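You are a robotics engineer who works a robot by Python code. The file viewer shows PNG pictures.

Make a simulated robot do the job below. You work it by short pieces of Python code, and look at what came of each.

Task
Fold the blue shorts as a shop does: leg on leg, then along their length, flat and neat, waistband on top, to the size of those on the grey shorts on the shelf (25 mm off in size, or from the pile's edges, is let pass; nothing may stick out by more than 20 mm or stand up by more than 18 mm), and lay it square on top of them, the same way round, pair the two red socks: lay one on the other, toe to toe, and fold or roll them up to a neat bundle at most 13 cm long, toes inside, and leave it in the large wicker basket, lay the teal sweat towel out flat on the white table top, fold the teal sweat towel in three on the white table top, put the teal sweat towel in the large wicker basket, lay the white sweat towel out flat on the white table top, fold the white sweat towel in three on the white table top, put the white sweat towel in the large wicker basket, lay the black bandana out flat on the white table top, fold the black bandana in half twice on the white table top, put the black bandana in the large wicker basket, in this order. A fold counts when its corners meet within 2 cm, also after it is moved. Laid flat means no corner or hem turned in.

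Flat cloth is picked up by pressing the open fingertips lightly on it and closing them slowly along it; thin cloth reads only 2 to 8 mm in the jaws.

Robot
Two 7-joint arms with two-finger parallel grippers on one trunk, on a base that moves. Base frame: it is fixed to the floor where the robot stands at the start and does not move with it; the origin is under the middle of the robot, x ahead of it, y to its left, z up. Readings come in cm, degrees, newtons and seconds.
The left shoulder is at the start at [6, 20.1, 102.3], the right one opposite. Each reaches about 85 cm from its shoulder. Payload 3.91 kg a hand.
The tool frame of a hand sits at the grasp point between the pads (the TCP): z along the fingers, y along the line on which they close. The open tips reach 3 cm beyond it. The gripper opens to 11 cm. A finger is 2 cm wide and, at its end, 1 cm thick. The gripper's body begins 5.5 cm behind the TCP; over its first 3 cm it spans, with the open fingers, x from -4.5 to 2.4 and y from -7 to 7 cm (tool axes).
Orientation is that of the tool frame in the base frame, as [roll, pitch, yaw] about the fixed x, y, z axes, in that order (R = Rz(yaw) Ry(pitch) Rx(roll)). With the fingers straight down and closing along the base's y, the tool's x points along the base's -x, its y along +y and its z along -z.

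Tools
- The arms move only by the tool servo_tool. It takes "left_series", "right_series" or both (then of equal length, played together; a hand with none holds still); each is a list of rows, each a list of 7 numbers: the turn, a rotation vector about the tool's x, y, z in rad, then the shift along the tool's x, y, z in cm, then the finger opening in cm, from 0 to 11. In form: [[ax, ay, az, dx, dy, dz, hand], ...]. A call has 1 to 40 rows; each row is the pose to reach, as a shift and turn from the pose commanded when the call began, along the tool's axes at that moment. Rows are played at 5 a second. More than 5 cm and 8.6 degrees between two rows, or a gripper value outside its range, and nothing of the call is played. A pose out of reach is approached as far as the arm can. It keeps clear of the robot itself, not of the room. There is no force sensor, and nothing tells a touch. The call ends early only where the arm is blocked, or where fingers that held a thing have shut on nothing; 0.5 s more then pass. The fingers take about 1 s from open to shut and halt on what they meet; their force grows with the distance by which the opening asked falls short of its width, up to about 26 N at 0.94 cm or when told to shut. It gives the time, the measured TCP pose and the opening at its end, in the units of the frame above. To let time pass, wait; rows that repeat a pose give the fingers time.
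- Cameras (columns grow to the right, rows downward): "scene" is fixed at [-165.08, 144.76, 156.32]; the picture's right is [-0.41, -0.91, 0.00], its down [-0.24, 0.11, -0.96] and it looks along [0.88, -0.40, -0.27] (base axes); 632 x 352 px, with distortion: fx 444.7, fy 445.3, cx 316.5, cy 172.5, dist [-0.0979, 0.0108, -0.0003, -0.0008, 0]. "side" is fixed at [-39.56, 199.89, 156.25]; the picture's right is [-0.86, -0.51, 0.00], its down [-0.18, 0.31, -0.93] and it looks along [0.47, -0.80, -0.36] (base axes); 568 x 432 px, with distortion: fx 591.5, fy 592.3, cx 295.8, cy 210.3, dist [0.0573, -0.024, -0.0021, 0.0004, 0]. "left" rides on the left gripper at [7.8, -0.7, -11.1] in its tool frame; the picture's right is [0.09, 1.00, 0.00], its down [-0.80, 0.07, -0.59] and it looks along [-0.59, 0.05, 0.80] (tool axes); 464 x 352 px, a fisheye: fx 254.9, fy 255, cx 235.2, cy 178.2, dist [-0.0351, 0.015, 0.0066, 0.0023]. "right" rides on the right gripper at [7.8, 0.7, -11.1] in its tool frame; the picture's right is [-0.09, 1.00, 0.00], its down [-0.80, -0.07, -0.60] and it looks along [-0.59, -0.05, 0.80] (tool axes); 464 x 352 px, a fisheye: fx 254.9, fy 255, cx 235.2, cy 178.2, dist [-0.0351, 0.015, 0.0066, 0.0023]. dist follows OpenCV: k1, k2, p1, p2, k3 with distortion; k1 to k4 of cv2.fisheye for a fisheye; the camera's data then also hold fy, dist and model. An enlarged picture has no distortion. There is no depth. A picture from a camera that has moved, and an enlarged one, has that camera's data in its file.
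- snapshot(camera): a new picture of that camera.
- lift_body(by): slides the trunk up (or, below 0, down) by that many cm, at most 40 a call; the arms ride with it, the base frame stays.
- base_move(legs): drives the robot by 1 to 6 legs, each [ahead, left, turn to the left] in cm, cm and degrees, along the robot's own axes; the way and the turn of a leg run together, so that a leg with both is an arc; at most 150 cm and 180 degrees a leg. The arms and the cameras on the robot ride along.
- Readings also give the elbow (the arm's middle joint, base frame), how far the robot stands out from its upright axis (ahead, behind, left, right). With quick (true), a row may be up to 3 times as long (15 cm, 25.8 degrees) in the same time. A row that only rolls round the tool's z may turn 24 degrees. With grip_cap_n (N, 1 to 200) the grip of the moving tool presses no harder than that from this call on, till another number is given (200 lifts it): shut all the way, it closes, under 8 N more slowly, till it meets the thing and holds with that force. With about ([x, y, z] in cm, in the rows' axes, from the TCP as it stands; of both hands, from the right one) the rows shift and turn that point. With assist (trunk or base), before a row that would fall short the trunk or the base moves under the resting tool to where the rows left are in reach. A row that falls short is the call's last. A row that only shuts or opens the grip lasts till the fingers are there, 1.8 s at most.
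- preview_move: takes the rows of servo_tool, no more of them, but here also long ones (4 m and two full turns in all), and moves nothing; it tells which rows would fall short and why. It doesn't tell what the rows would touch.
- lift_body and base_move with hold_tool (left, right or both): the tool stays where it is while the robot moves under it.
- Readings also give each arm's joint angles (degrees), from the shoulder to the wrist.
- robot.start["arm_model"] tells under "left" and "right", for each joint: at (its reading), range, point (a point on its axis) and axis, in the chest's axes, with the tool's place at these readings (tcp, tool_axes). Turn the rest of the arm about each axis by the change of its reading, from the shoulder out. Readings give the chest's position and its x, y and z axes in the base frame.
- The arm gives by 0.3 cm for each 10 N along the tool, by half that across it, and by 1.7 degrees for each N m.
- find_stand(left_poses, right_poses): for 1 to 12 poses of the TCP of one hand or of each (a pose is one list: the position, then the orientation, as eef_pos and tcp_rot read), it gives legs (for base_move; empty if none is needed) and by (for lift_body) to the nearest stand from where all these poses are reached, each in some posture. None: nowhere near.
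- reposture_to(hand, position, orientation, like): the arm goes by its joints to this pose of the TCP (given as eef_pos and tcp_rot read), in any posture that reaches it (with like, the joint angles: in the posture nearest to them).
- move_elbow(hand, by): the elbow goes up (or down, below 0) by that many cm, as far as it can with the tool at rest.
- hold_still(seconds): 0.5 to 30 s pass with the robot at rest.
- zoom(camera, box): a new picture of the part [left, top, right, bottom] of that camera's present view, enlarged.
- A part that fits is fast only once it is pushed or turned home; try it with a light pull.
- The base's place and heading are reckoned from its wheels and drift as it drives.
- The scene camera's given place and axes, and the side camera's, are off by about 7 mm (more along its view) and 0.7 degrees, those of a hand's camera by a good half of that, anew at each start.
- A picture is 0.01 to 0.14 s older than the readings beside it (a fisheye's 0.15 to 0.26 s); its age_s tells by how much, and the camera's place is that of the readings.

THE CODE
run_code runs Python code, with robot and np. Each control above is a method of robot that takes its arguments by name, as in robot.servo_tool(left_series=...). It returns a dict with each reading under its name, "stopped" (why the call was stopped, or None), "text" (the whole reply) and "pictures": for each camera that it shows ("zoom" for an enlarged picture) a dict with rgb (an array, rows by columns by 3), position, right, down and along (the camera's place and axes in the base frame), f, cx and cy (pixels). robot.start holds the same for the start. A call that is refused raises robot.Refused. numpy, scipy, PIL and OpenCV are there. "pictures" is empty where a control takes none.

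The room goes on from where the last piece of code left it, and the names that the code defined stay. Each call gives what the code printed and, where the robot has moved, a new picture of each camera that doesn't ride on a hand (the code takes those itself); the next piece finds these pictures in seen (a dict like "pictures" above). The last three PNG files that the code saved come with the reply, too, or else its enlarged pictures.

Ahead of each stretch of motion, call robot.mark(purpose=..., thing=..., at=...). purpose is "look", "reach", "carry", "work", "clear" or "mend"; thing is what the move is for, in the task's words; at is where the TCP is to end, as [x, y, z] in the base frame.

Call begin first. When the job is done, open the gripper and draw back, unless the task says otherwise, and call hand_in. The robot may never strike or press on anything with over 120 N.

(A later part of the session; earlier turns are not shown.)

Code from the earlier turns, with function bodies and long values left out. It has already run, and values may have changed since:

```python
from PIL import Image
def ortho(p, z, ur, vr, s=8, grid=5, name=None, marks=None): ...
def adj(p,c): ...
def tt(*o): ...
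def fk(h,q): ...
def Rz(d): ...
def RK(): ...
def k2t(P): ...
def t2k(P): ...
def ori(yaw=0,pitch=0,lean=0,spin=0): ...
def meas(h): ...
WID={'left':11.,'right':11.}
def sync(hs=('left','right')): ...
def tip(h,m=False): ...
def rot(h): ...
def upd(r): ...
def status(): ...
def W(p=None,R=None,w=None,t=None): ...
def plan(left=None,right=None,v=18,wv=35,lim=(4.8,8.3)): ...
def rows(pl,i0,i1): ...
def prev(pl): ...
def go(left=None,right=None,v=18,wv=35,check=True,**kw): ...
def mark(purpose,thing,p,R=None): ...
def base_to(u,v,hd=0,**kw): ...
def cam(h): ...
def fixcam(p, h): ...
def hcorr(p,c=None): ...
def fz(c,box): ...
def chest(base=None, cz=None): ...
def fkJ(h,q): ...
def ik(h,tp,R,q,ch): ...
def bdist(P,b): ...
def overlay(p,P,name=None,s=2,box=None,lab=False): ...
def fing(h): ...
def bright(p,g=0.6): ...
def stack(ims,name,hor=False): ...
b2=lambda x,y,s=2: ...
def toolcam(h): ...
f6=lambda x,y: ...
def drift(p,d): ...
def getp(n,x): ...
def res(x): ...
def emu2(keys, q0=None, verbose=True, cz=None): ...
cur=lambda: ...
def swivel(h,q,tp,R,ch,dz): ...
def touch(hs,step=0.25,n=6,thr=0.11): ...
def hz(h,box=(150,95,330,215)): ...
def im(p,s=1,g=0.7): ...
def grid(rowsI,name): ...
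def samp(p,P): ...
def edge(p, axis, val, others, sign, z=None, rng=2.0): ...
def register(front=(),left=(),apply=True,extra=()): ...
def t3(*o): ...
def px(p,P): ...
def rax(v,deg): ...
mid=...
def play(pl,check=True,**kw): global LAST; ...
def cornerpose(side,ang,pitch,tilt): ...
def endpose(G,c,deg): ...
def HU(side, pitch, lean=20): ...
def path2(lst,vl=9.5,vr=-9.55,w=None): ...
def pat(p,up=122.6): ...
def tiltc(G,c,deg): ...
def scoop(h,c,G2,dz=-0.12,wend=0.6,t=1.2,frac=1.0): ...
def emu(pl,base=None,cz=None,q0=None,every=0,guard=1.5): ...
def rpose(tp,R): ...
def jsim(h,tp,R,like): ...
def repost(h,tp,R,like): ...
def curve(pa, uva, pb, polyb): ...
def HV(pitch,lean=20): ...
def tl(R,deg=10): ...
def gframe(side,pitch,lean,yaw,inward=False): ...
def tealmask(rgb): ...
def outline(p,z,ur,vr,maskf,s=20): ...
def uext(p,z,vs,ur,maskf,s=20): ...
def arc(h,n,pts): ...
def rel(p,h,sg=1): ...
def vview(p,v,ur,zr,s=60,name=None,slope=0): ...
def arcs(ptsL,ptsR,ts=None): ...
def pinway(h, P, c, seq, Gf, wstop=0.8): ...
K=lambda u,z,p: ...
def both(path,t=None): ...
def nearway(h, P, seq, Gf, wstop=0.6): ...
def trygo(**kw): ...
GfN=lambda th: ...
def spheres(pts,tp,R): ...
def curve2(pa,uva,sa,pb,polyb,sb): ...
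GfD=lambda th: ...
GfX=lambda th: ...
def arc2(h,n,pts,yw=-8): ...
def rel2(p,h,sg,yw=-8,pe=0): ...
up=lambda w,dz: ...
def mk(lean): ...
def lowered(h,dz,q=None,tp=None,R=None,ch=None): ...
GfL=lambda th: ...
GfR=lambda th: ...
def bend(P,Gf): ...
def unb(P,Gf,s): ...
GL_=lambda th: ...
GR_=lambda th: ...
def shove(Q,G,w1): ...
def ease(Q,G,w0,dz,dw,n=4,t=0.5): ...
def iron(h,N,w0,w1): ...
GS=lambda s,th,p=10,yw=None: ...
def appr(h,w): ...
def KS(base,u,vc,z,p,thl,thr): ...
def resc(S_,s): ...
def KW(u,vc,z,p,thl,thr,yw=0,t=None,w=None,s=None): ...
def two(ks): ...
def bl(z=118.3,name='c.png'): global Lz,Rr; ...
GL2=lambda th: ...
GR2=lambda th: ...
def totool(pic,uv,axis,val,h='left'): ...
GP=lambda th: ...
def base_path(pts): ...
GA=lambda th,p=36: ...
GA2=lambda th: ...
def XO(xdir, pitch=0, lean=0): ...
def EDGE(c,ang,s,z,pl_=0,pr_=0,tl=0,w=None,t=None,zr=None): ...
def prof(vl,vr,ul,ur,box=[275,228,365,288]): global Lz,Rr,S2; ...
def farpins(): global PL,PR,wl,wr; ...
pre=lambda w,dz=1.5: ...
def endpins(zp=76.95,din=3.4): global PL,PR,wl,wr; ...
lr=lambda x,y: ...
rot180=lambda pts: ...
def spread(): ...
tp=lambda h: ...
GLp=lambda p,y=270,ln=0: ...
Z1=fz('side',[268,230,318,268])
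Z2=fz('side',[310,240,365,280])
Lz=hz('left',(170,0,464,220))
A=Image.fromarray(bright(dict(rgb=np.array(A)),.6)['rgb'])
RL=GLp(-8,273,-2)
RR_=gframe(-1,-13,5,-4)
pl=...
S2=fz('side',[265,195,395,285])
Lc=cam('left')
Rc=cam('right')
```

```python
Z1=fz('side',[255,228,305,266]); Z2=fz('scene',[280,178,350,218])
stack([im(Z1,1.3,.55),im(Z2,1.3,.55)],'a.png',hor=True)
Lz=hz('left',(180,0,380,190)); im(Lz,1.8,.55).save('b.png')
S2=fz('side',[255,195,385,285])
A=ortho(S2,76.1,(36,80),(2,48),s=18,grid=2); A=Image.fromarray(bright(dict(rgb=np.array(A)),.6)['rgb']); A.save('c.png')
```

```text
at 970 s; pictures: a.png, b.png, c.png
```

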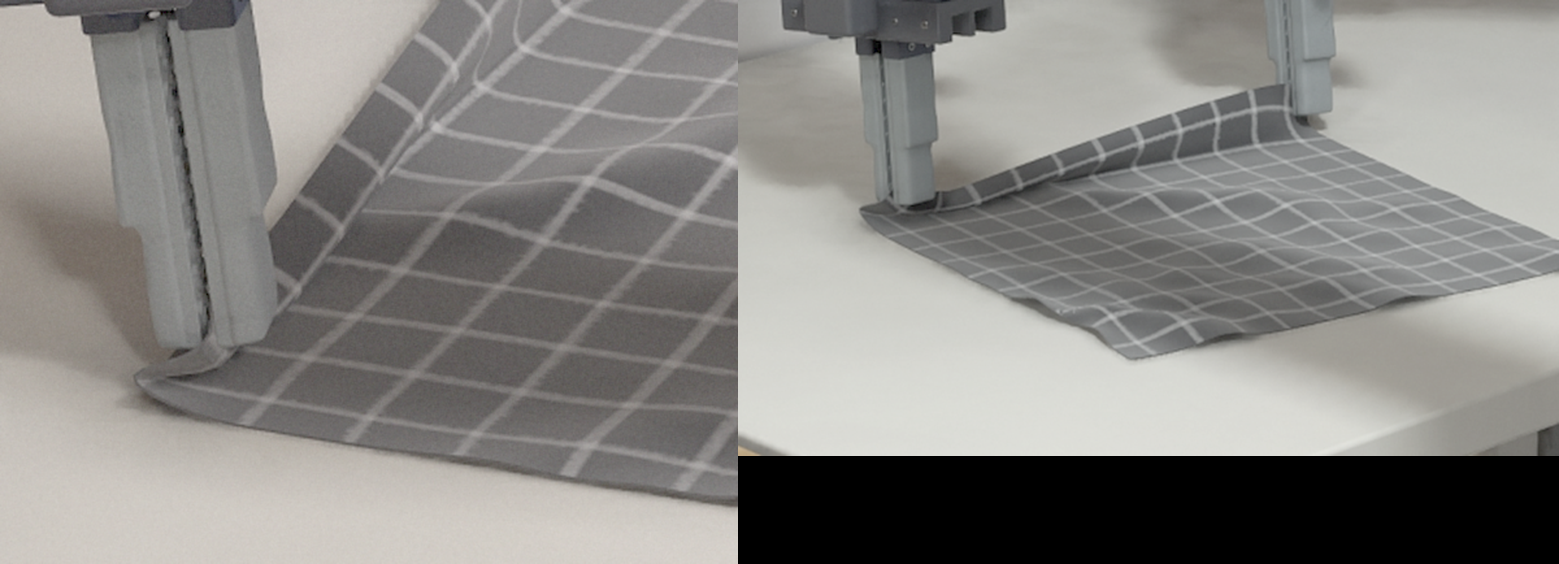

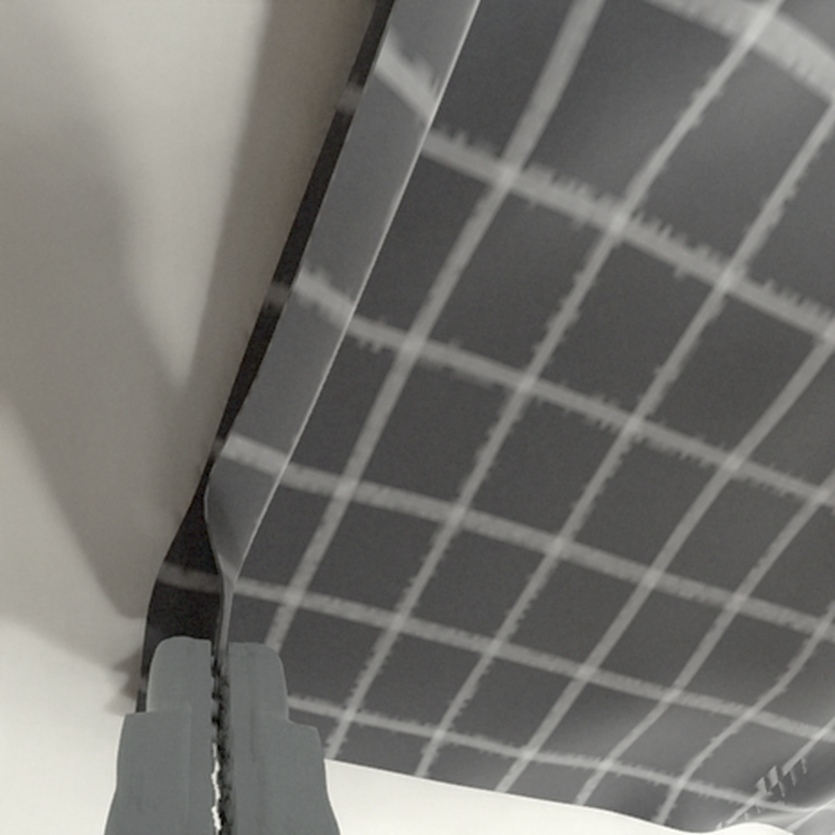

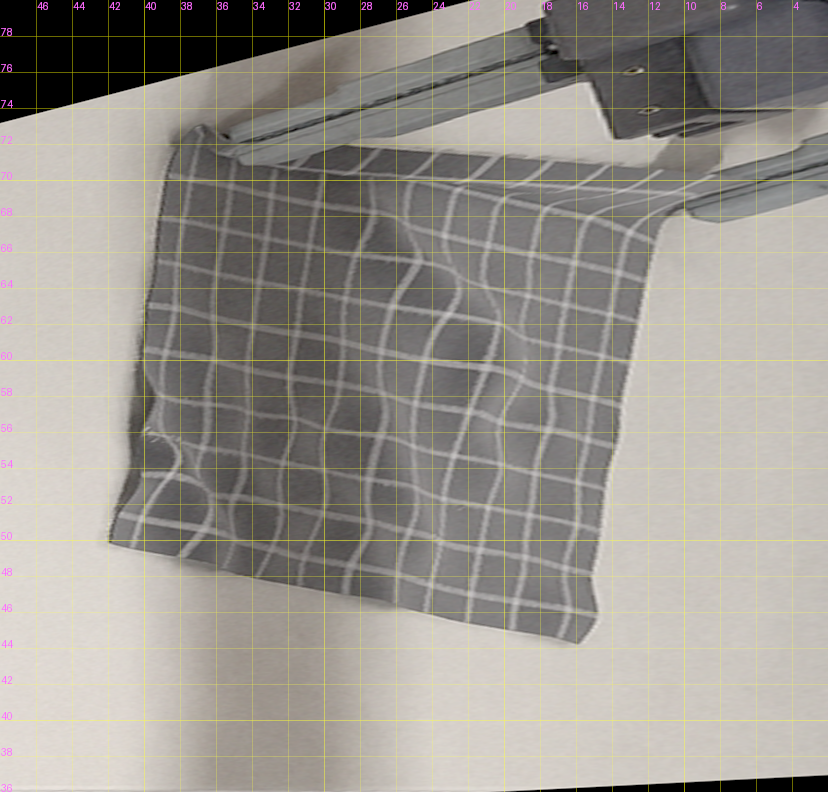

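```python
RL=GLp(4,268,-2); RR_=gframe(-1,-6,5,-6)
pl=plan(left=[W((71.2,36.3,79.0),mid(rot('left'),RL,.4),t=.6),W((69.3,36.6,81.6),RL,t=.7)],right=[W((68.0,11.3,78.0),mid(rot('right'),RR_,.4),t=.6),W((66.0,11.7,80.0),RR_,t=.7)])
emu(pl)
mark('mend','black bandana',(69.3,36.6,81.6),RL)
play(pl); status()
S2=fz('side',[255,195,385,285]); Z2=fz('scene',[280,172,360,218])
Lc=cam('left'); Rc=cam('right')
stack([im(S2,1.3,.55),im(Z2,1.3,.55)],'a.png',hor=True); stack([im(Lc,1.6,.55),im(Rc,1.6,.55)],'b.png',hor=True)
```

```text
left rows 9 q [  2.  59.  16.  66. -42.  62. 116.] elbow [ 42.  48. 118.] wrist [ 68.  36. 105.] err 0.04 {'shelf': 1.3, 'bfront': 4.0, 'bright': 4.1}
right rows 9 q [  8.  67.  36.  62. -49.  73. -51.] elbow [ 44.  -8. 113.] wrist [ 68.   9. 103.] err 0.04 {'shelf': 3.1}
arm-arm 7.7
Traceback (most recent call last):
  File "code343", line 3, in <module>
    emu(pl)
    ~~~^^^^
  File "code66", line 18, in emu
    if guard is not None and worst<guard: raise RuntimeError('clearance %.1f'%worst)
                                          ^^^^^^^^^^^^^^^^^^^^^^^^^^^^^^^^^^^^^^^^^^
RuntimeError: clearance 1.3
at 970 s; pictures: none, as the robot has not moved
```

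```python
RL=GLp(14,268,-2); RR_=gframe(-1,-2,5,-6)
pl=plan(left=[W((71.2,36.3,78.6),mid(rot('left'),RL,.55),t=.6),W((69.3,36.6,81.6),RL,t=.7)],right=[W((68.0,11.3,78.0),mid(rot('right'),RR_,.5),t=.6),W((66.0,11.7,80.0),RR_,t=.7)])
emu(pl)
mark('mend','black bandana',(69.3,36.6,81.6),RL)
play(pl); status()
S2=fz('side',[255,195,385,285]); Z2=fz('scene',[280,172,360,218])
Lc=cam('left'); Rc=cam('right')
stack([im(S2,1.3,.55),im(Z2,1.3,.55)],'a.png',hor=True); stack([im(Lc,1.6,.55),im(Rc,1.6,.55)],'b.png',hor=True)
```

```text
left rows 9 q [  1.  54.  12.  78. -48.  47. 125.] elbow [ 41.  49. 121.] wrist [ 64.  36. 104.] err 0.05 {'shelf': 3.0, 'bfront': 5.5, 'bright': 5.6}
right rows 9 q [  9.  65.  35.  67. -51.  68. -48.] elbow [ 43.  -8. 114.] wrist [ 67.  10. 103.] err 0.05 {'shelf': 3.4}
arm-arm 7.7
t 972.6 base [ 7.11 21.26] -0.5 chest z 102.38
  left tip [69.43 36.66 81.65] dev [0.13 0.06 0.05] 0.15 w 0.18 elbow [ 40.35  48.92 121.1 ] q [1.3, 53.5, 13.4, 77.7, -48.7, 47.4, 125.2]
  right tip [66.   11.72 79.92] dev [-0.    0.02 -0.08] 0.52 w 0.16 elbow [ 43.16  -8.32 113.9 ] q [9.5, 65.5, 36.5, 67.0, -51.7, 68.9, -48.1]
at 973 s; pictures: scene, side, a.png, b.png
```

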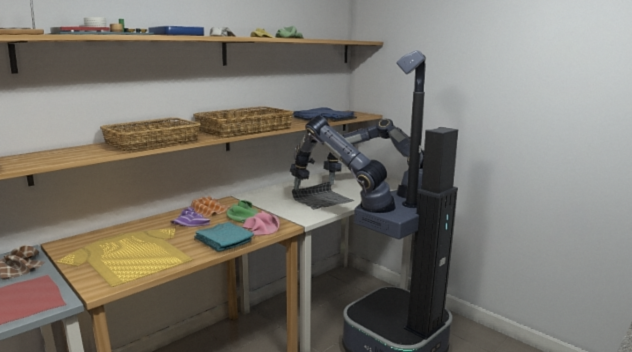

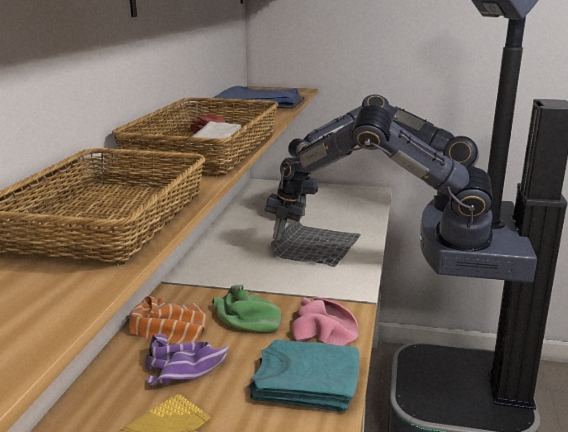

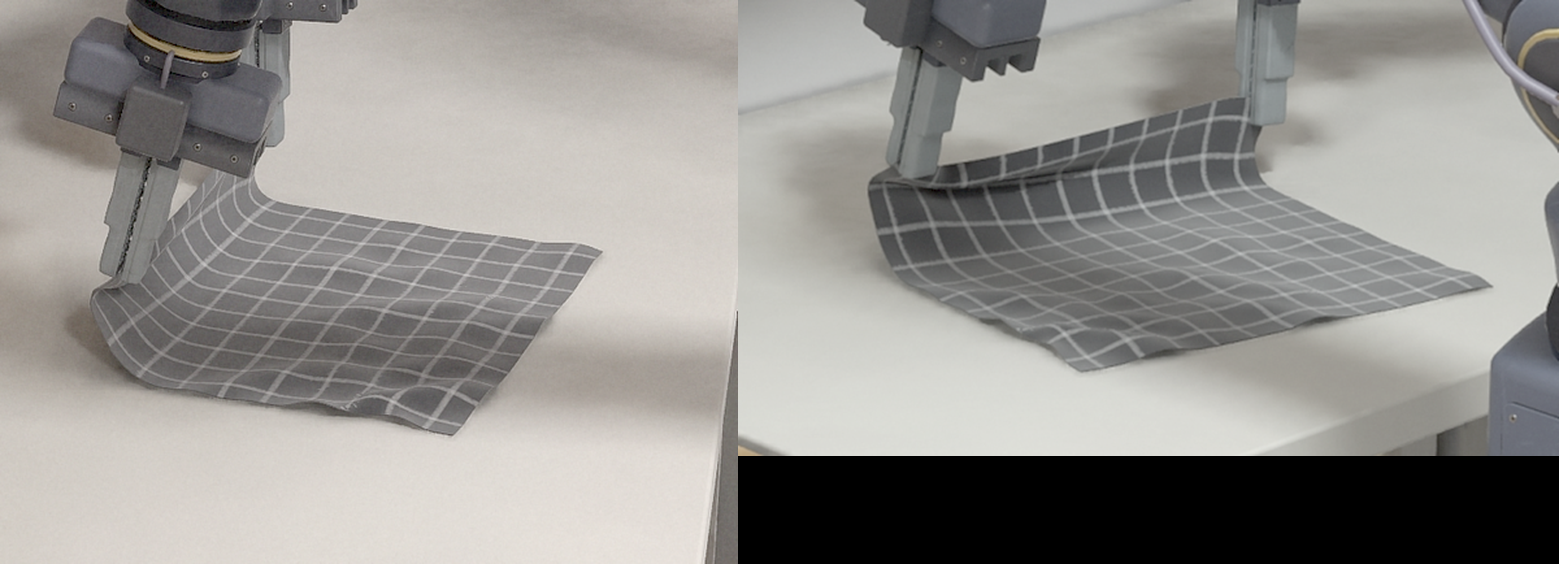

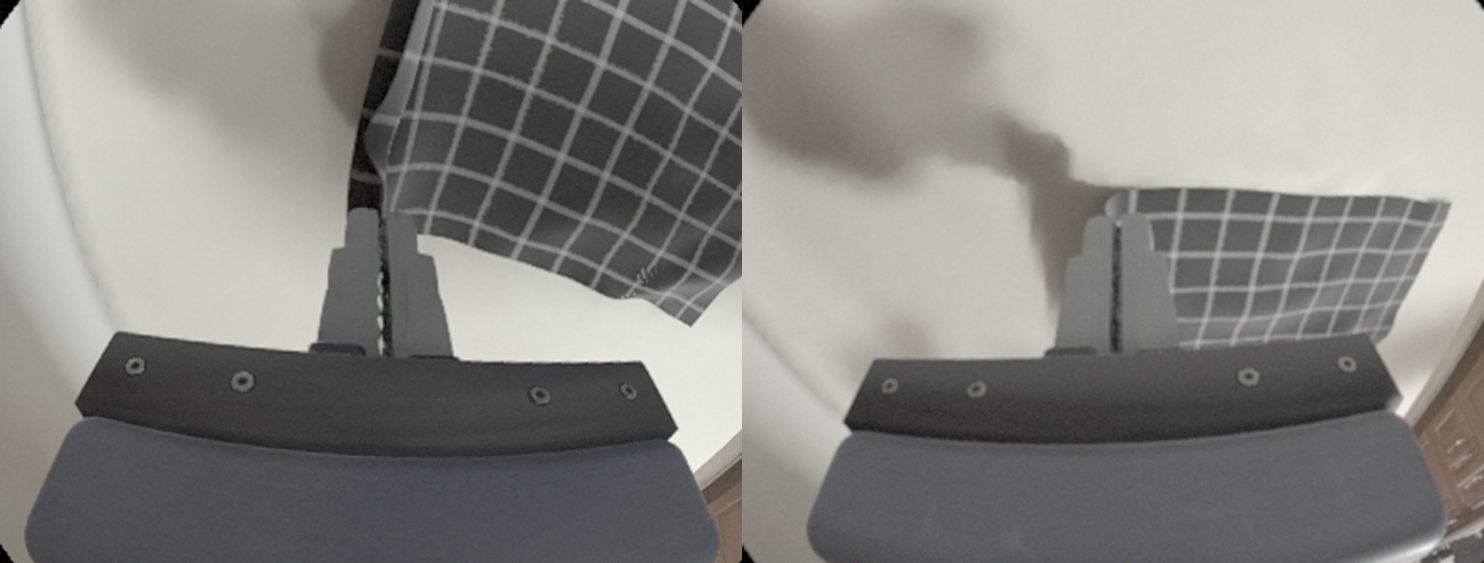

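```python
Z1=fz('side',[265,222,305,254]); Z2=fz('scene',[289,180,319,200])
stack([im(Z1,1.3,.5),im(Z2,1.3,.5)],'a.png',hor=True)
Lz=hz('left',(200,30,310,160)); im(Lz,1.8,.5).save('b.png')
```

```text
at 973 s; pictures: a.png, b.png
```

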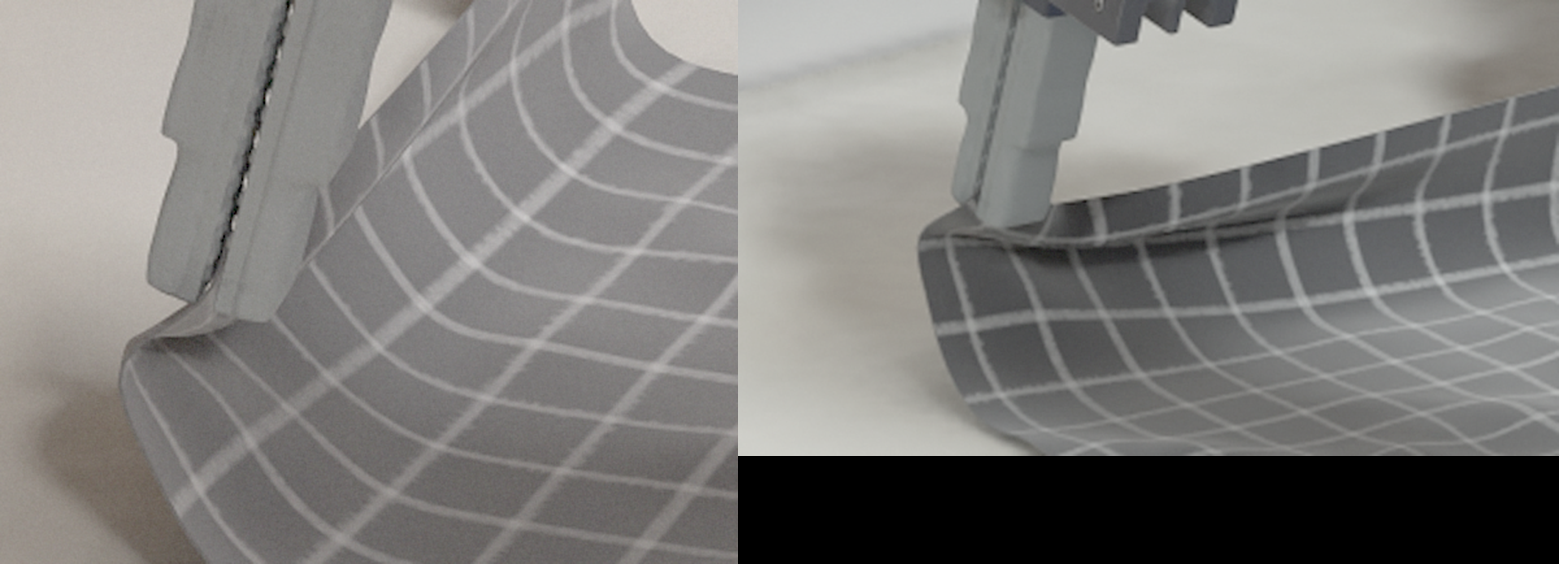

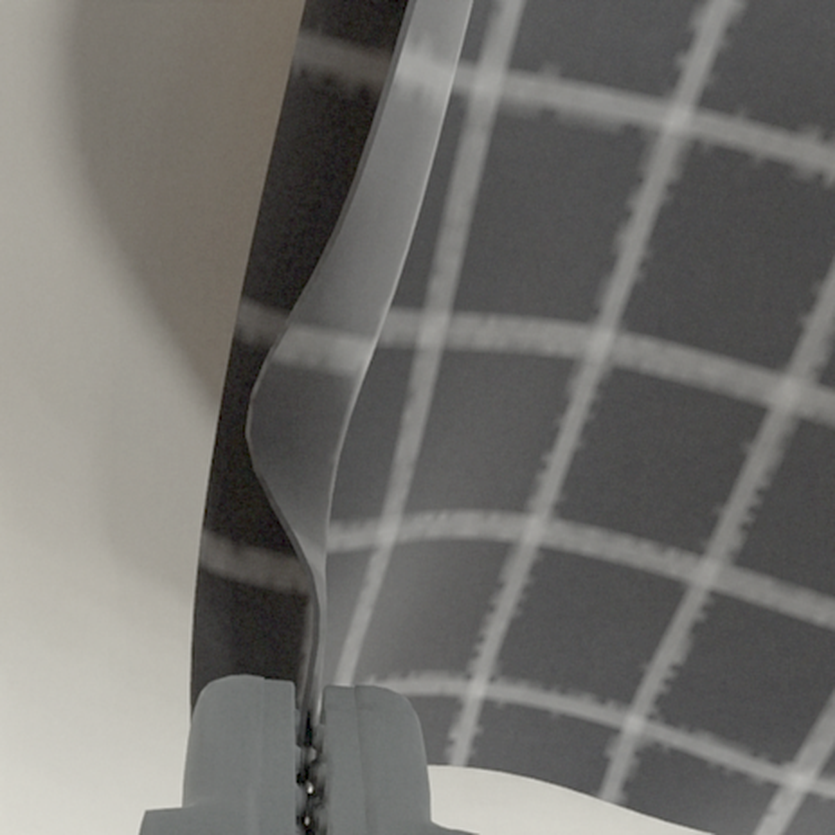

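```python
RL=GLp(2,268,30); print(RL[:,2])
pl=plan(left=[W((70.0,36.6,80.6),RL,t=1.3)],right=[W((66.3,11.7,79.6),gframe(-1,-5,5,-6),t=1.3)])
emu(pl)
mark('mend','black bandana',(70.0,36.6,80.6),RL)
play(pl); status()
S2=fz('side',[255,195,385,285]); Z2=fz('scene',[280,172,360,218])
Lc=cam('left'); Rc=cam('right')
stack([im(S2,1.3,.55),im(Z2,1.3,.55)],'a.png',hor=True); stack([im(Lc,1.6,.55),im(Rc,1.6,.55)],'b.png',hor=True)
```

```text
[ 0.01 -0.5  -0.87]
left rows 9 q [ 23.  65.  36.  58. -25.  63.  93.] elbow [ 42.  58. 111.] wrist [ 70.  48. 101.] err 0.02 {'shelf': 2.9, 'bfront': 5.4, 'bright': 5.5}
right rows 9 q [  9.  68.  37.  62. -50.  72. -51.] elbow [ 44.  -8. 113.] wrist [ 68.   9. 103.] err 0.0 {'shelf': 3.4}
arm-arm 8.1
t 975.3 base [ 7.12 21.27] -0.5 chest z 102.39
  left tip [70.09 36.55 80.6 ] dev [ 0.09 -0.05 -0.  ] 0.18 w 0.18 elbow [ 41.64  57.26 111.8 ] q [22.3, 65.1, 34.3, 58.3, -23.6, 63.2, 92.4]
  right tip [66.36 11.78 79.55] dev [ 0.06  0.08 -0.05] 0.18 w 0.16 elbow [ 43.74  -7.69 112.8 ] q [8.7, 67.7, 36.6, 62.6, -50.5, 72.3, -50.4]
at 975 s; pictures: scene, side, a.png, b.png
```

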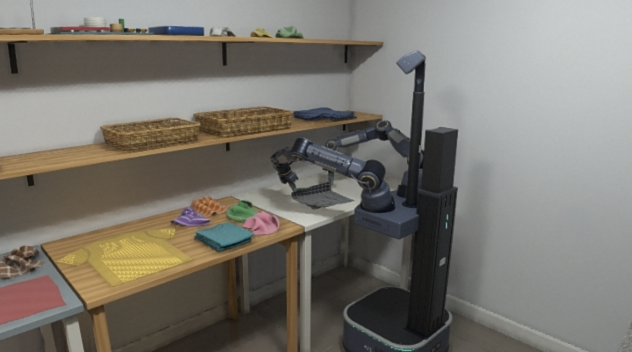

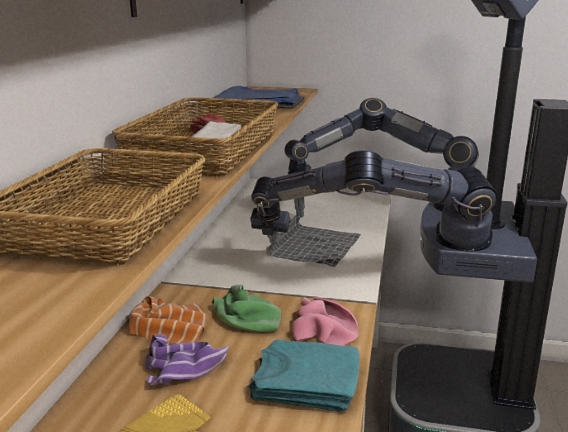

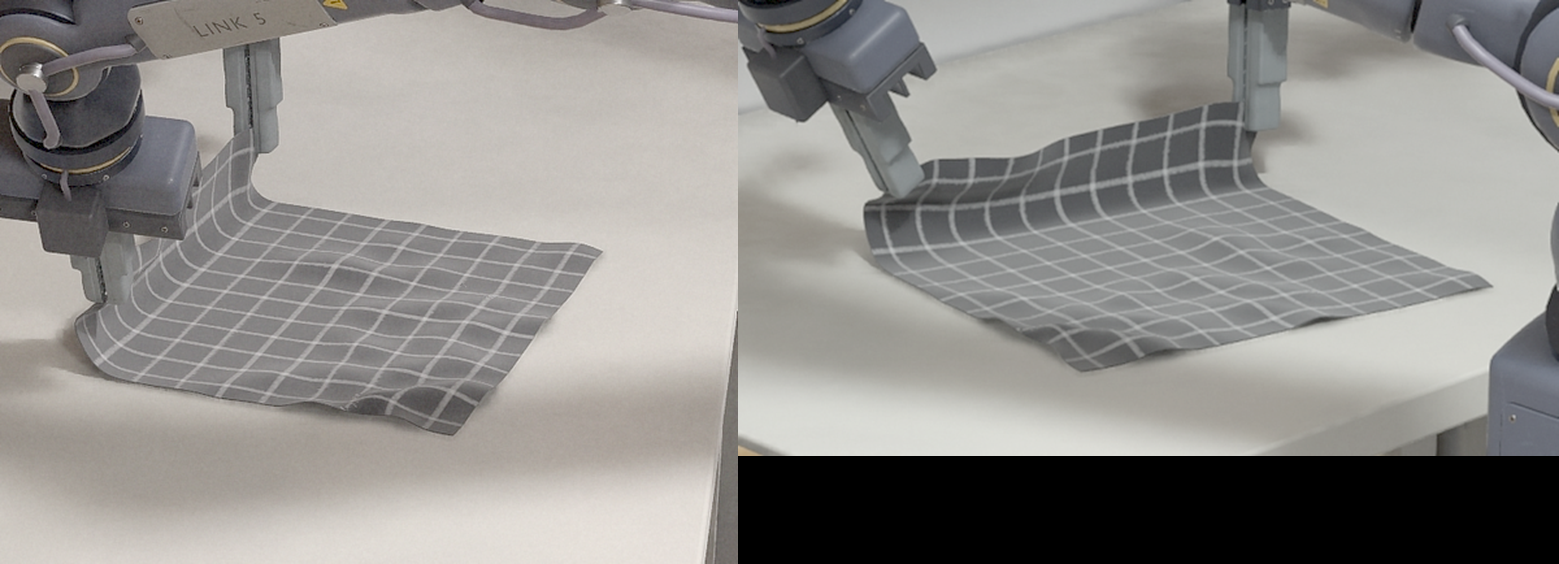

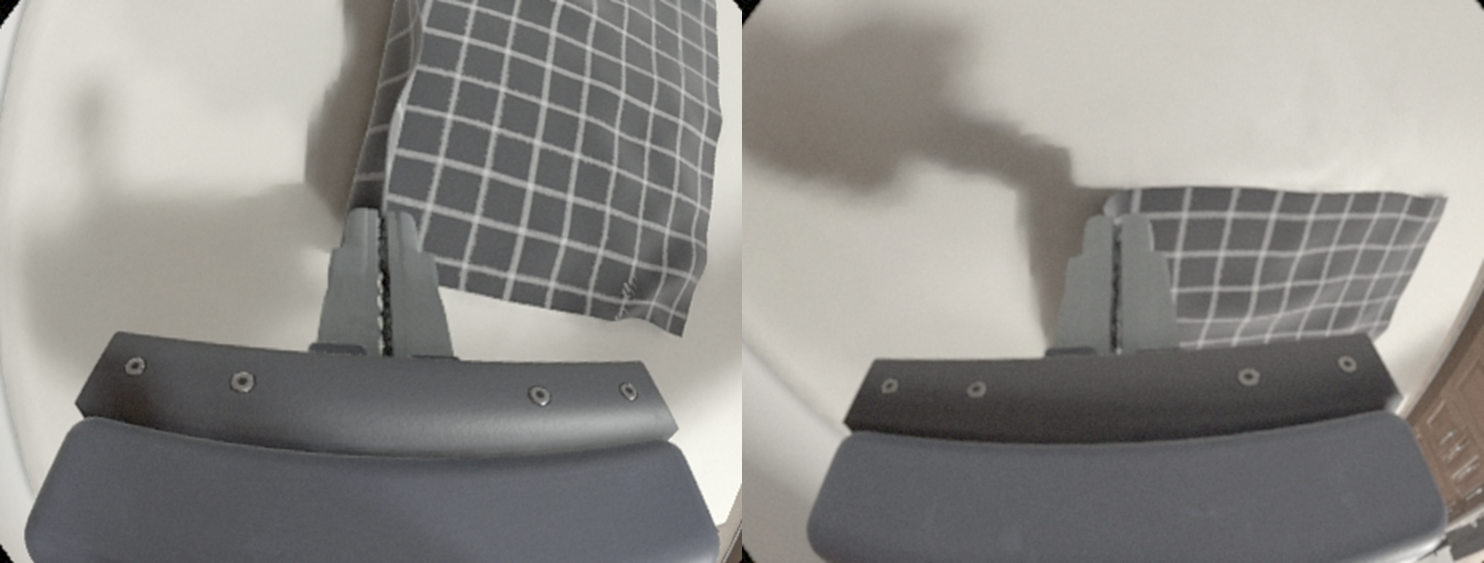

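```python
Z1=fz('side',[260,226,300,258]); Z2=fz('scene',[289,182,319,202])
stack([im(Z1,1.3,.5),im(Z2,1.3,.5)],'a.png',hor=True)
A=ortho(S2,76.1,(36,80),(2,48),s=18,grid=2); A=Image.fromarray(bright(dict(rgb=np.array(A)),.6)['rgb']); A.save('c.png')
```

```text
at 975 s; pictures: a.png, c.png
```

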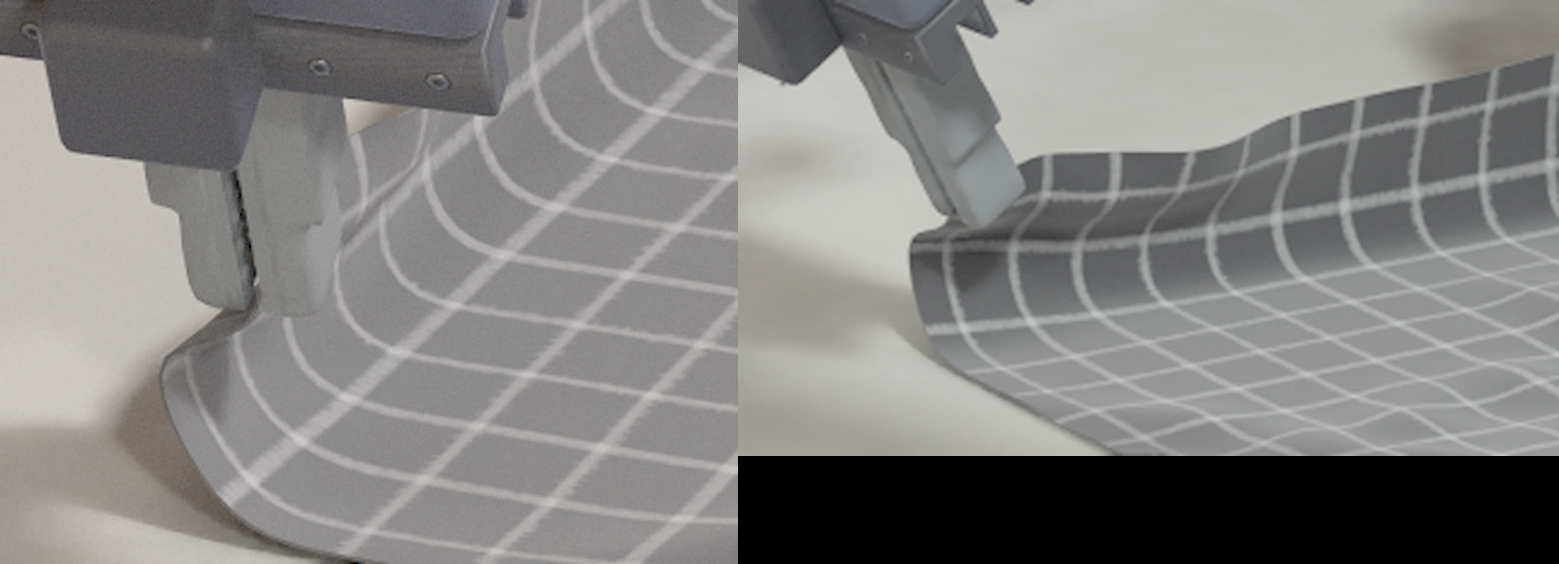

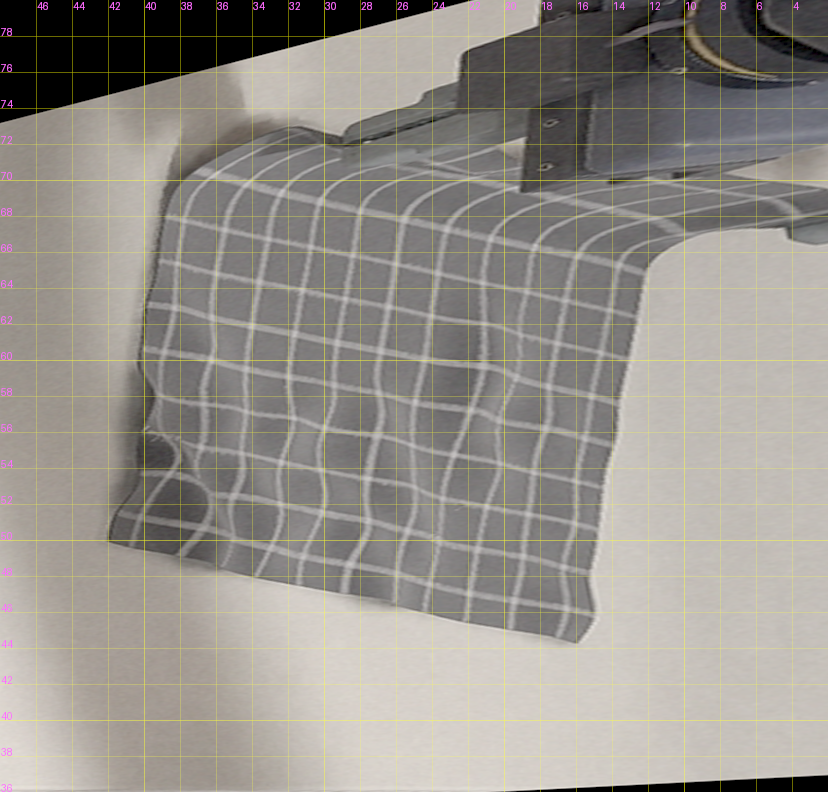

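```python
RL=GLp(-4,262,28); RR_=gframe(-1,-16,6,-9)
pl=plan(left=[W((72.3,36.9,79.2),mid(rot('left'),RL,.6),t=.7),W((74.0,36.9,77.6),RL,t=.7)],right=[W((67.6,11.6,78.5),mid(rot('right'),RR_,.6),t=.7),W((68.8,11.4,77.2),RR_,t=.7)])
emu(pl)
mark('work','black bandana',(74.0,36.9,77.6),RL)
play(pl); status()
S2=fz('side',[250,195,380,285]); Z2=fz('scene',[280,172,360,218])
Lc=cam('left'); Rc=cam('right')
stack([im(S2,1.3,.55),im(Z2,1.3,.55)],'a.png',hor=True); stack([im(Lc,1.6,.55),im(Rc,1.6,.55)],'b.png',hor=True)
```

```text
left rows 9 q [ 12.  83.  32.  20. -25.  87.  82.] elbow [ 46.  49. 104.] wrist [77. 48. 98.] err 0.03 {'shelf': 4.9, 'table': 7.6, 'bfront': 7.5}
right rows 9 q [  5.  81.  37.  34. -45.  89. -60.] elbow [ 46.  -3. 106.] wrist [ 75.   8. 100.] err 0.05 {'shelf': 3.6, 'table': 7.7}
arm-arm 17.1
t 978.0 base [ 7.11 21.26] -0.5 chest z 102.39
  left tip [74.23 36.89 77.57] dev [ 0.23 -0.01 -0.03] 0.22 w 0.18 elbow [ 46.07  49.14 103.7 ] q [11.7, 83.5, 31.9, 19.3, -24.4, 87.2, 82.2]
  right tip [68.81 11.44 77.13] dev [ 0.01  0.04 -0.07] 0.3 w 0.16 elbow [ 46.08  -3.36 106.6 ] q [4.9, 80.7, 36.7, 35.6, -44.9, 88.1, -59.9]
at 978 s; pictures: scene, side, a.png, b.png
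```

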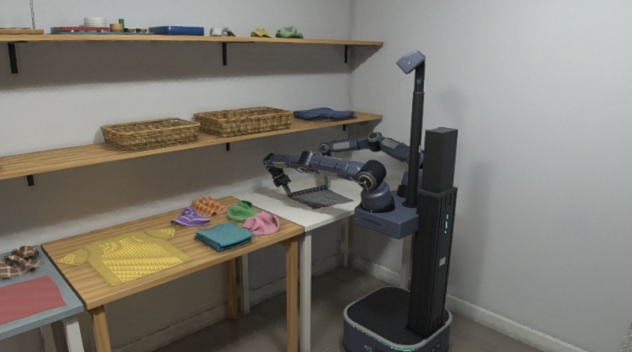

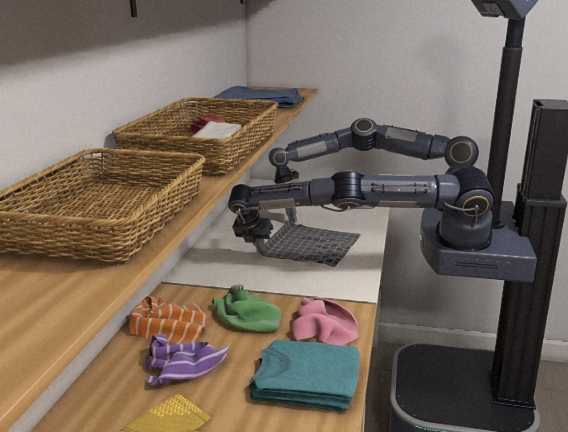

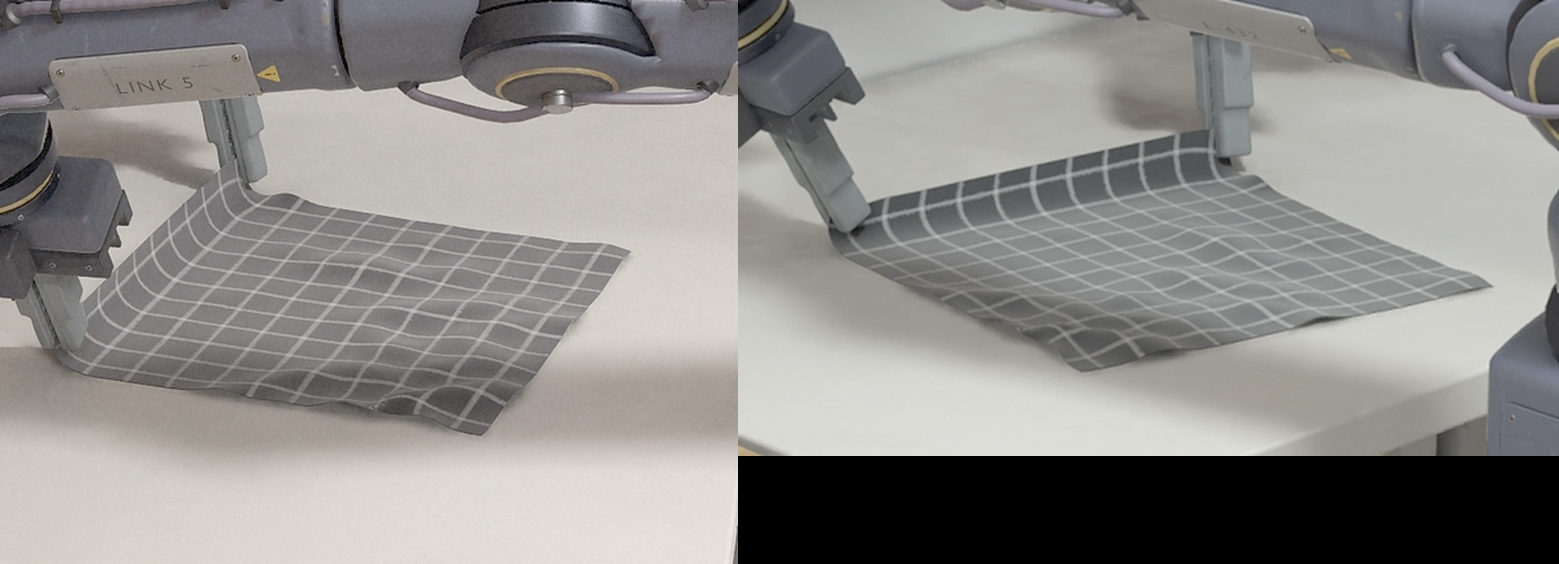

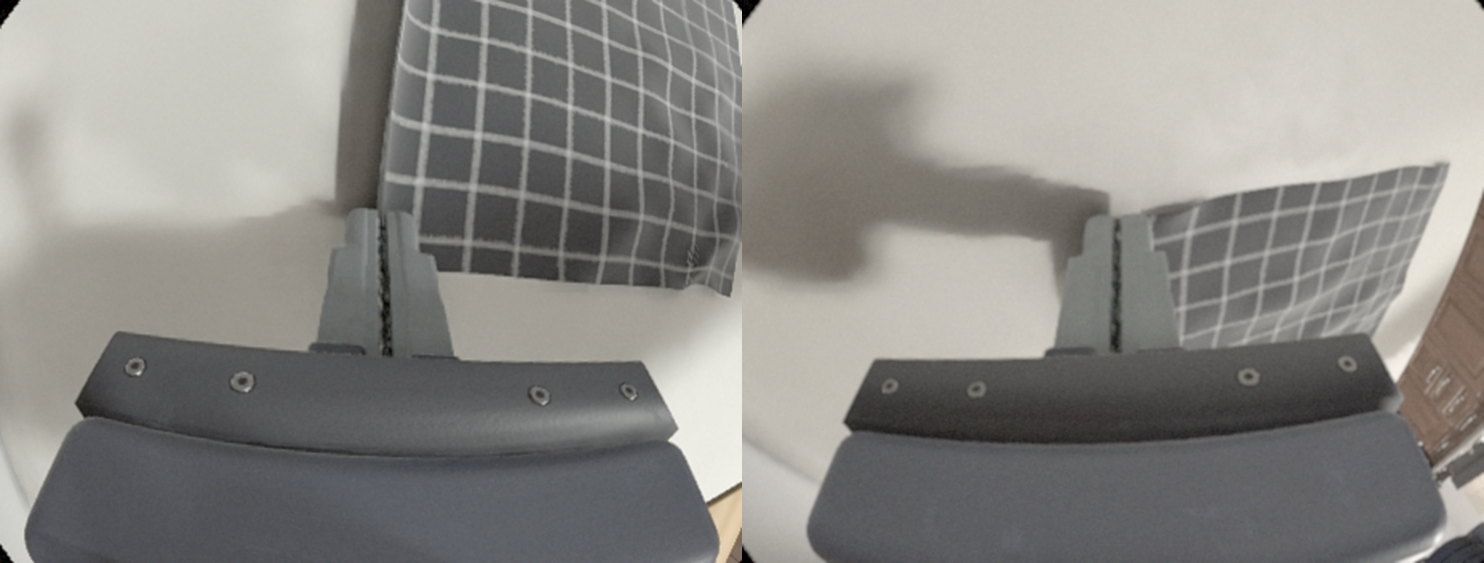

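```python
RL=GLp(5,260,22); RR_=gframe(-1,-5,5,-10)
pl=plan(left=[W((74.3,36.85,77.6),mid(rot('left'),RL,.2),0.9,.4),W((76.3,36.45,77.6),RL,4.2,.9)],right=[W((69.1,11.35,77.25),mid(rot('right'),RR_,.2),0.9,.4),W((71.1,11.0,77.4),RR_,4.2,.9)])
emu(pl)
mark('clear','black bandana',(76.3,36.45,77.6),RL)
play(pl); status()
S2=fz('side',[245,195,375,285]); Z2=fz('scene',[280,172,360,218])
Lc=cam('left'); Rc=cam('right')
stack([im(S2,1.3,.55),im(Z2,1.3,.55)],'a.png',hor=True); stack([im(Lc,1.6,.55),im(Rc,1.6,.55)],'b.png',hor=True)
```

```text
left rows 9 q [ 11.  78.  30.  31. -29.  74.  82.] elbow [ 46.  50. 106.] wrist [76. 45. 99.] err 0.02 {'shelf': 5.8, 'table': 7.6}
right rows 9 q [  6.  76.  35.  45. -49.  76. -55.] elbow [ 46.  -5. 109.] wrist [ 73.   9. 101.] err 0.02 {'shelf': 4.7, 'table': 7.7}
arm-arm 15.3
t 980.6 base [ 7.11 21.26] -0.5 chest z 102.39
  left tip [76.5  36.42 77.58] dev [ 0.2  -0.03 -0.02] 0.28 w 4.31 elbow [ 45.76  49.7  106.4 ] q [11.1, 78.7, 29.4, 29.7, -28.0, 74.1, 82.1]
  right tip [71.11 10.99 77.34] dev [ 0.01 -0.01 -0.06] 0.28 w 4.26 elbow [ 45.54  -4.65 109.1 ] q [5.6, 75.8, 34.4, 45.2, -49.2, 76.0, -55.2]
at 981 s; pictures: scene, side, a.png, b.png
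```

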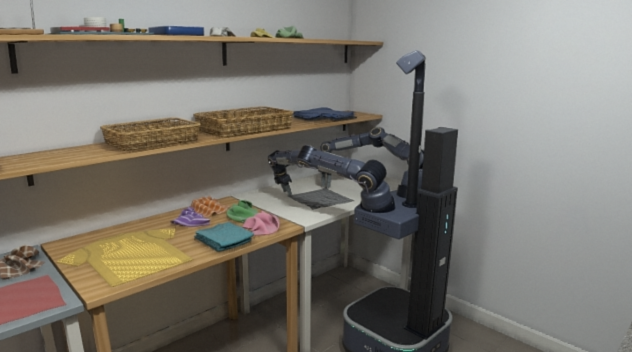

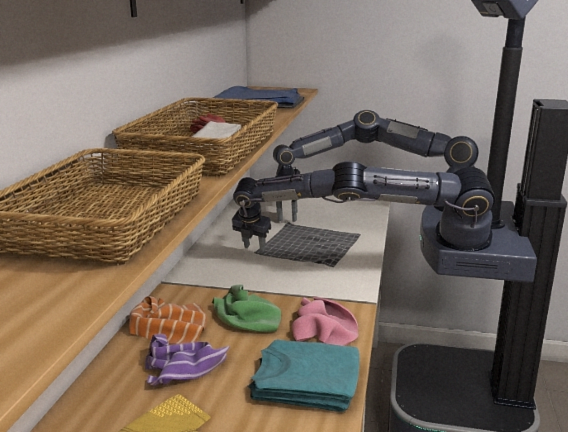

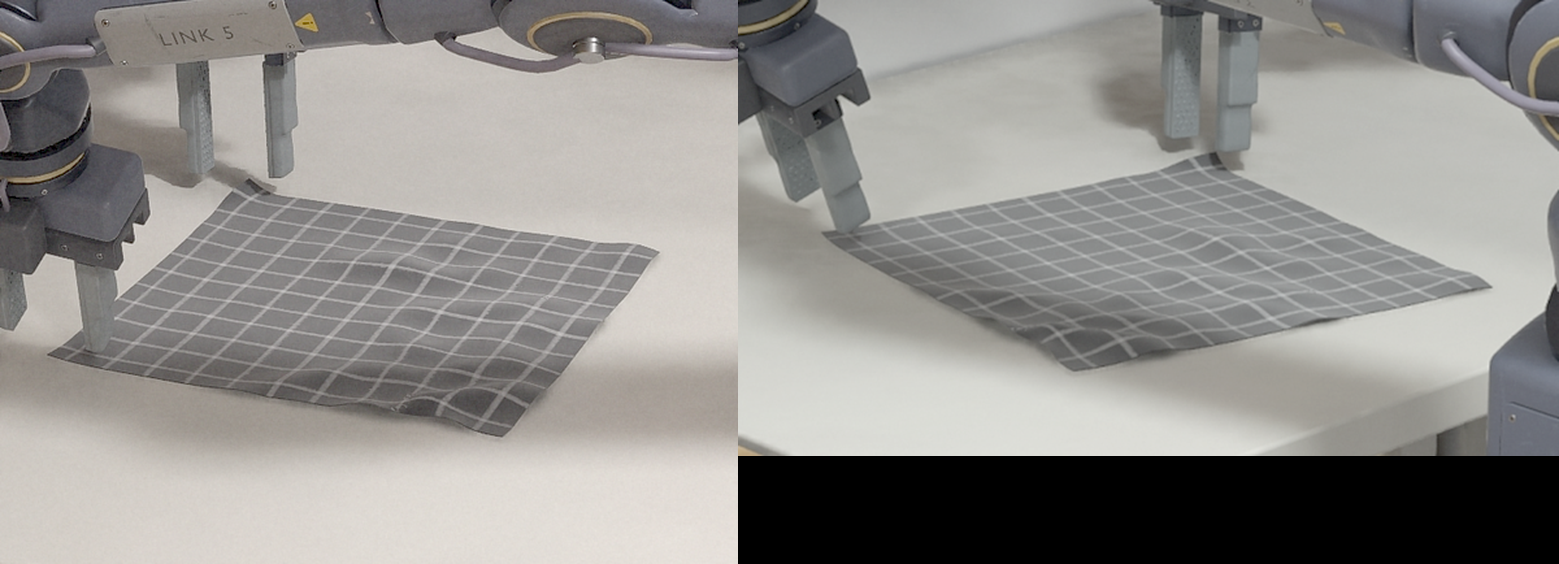

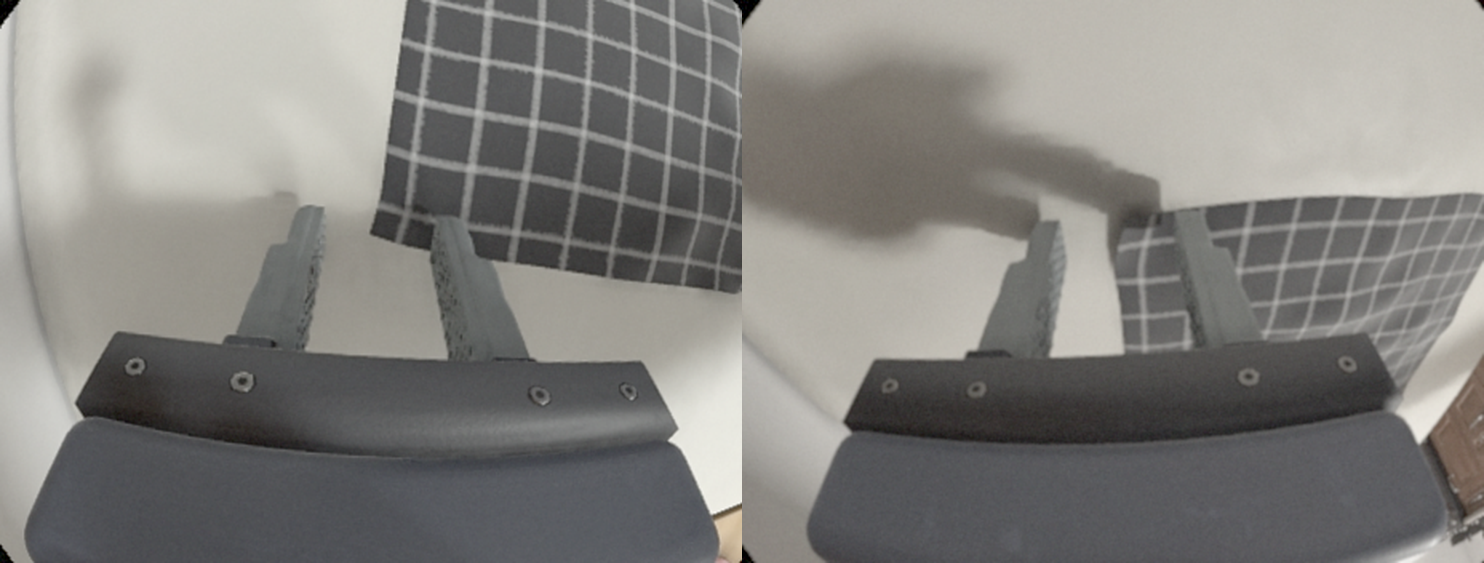

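```python
Z1=fz('side',[285,215,315,238]); Z2=fz('scene',[318,180,340,196]); Z3=fz('side',[305,245,350,275]); Z4=fz('scene',[302,197,332,213])
stack([im(Z1,1.3,.5),im(Z2,1.3,.5)],'a.png',hor=True); stack([im(Z3,1.3,.5),im(Z4,1.3,.5)],'b.png',hor=True)
A=ortho(S2,76.1,(36,80),(2,48),s=18,grid=2); A=Image.fromarray(bright(dict(rgb=np.array(A)),.6)['rgb']); A.save('c.png')
print(Z1['rgb'].shape,Z2['rgb'].shape,Z3['rgb'].shape,Z4['rgb'].shape)
```

```text
(434, 568, 3) (351, 632, 3) (434, 568, 3) (351, 632, 3)
at 981 s; pictures: a.png, b.png, c.png
```

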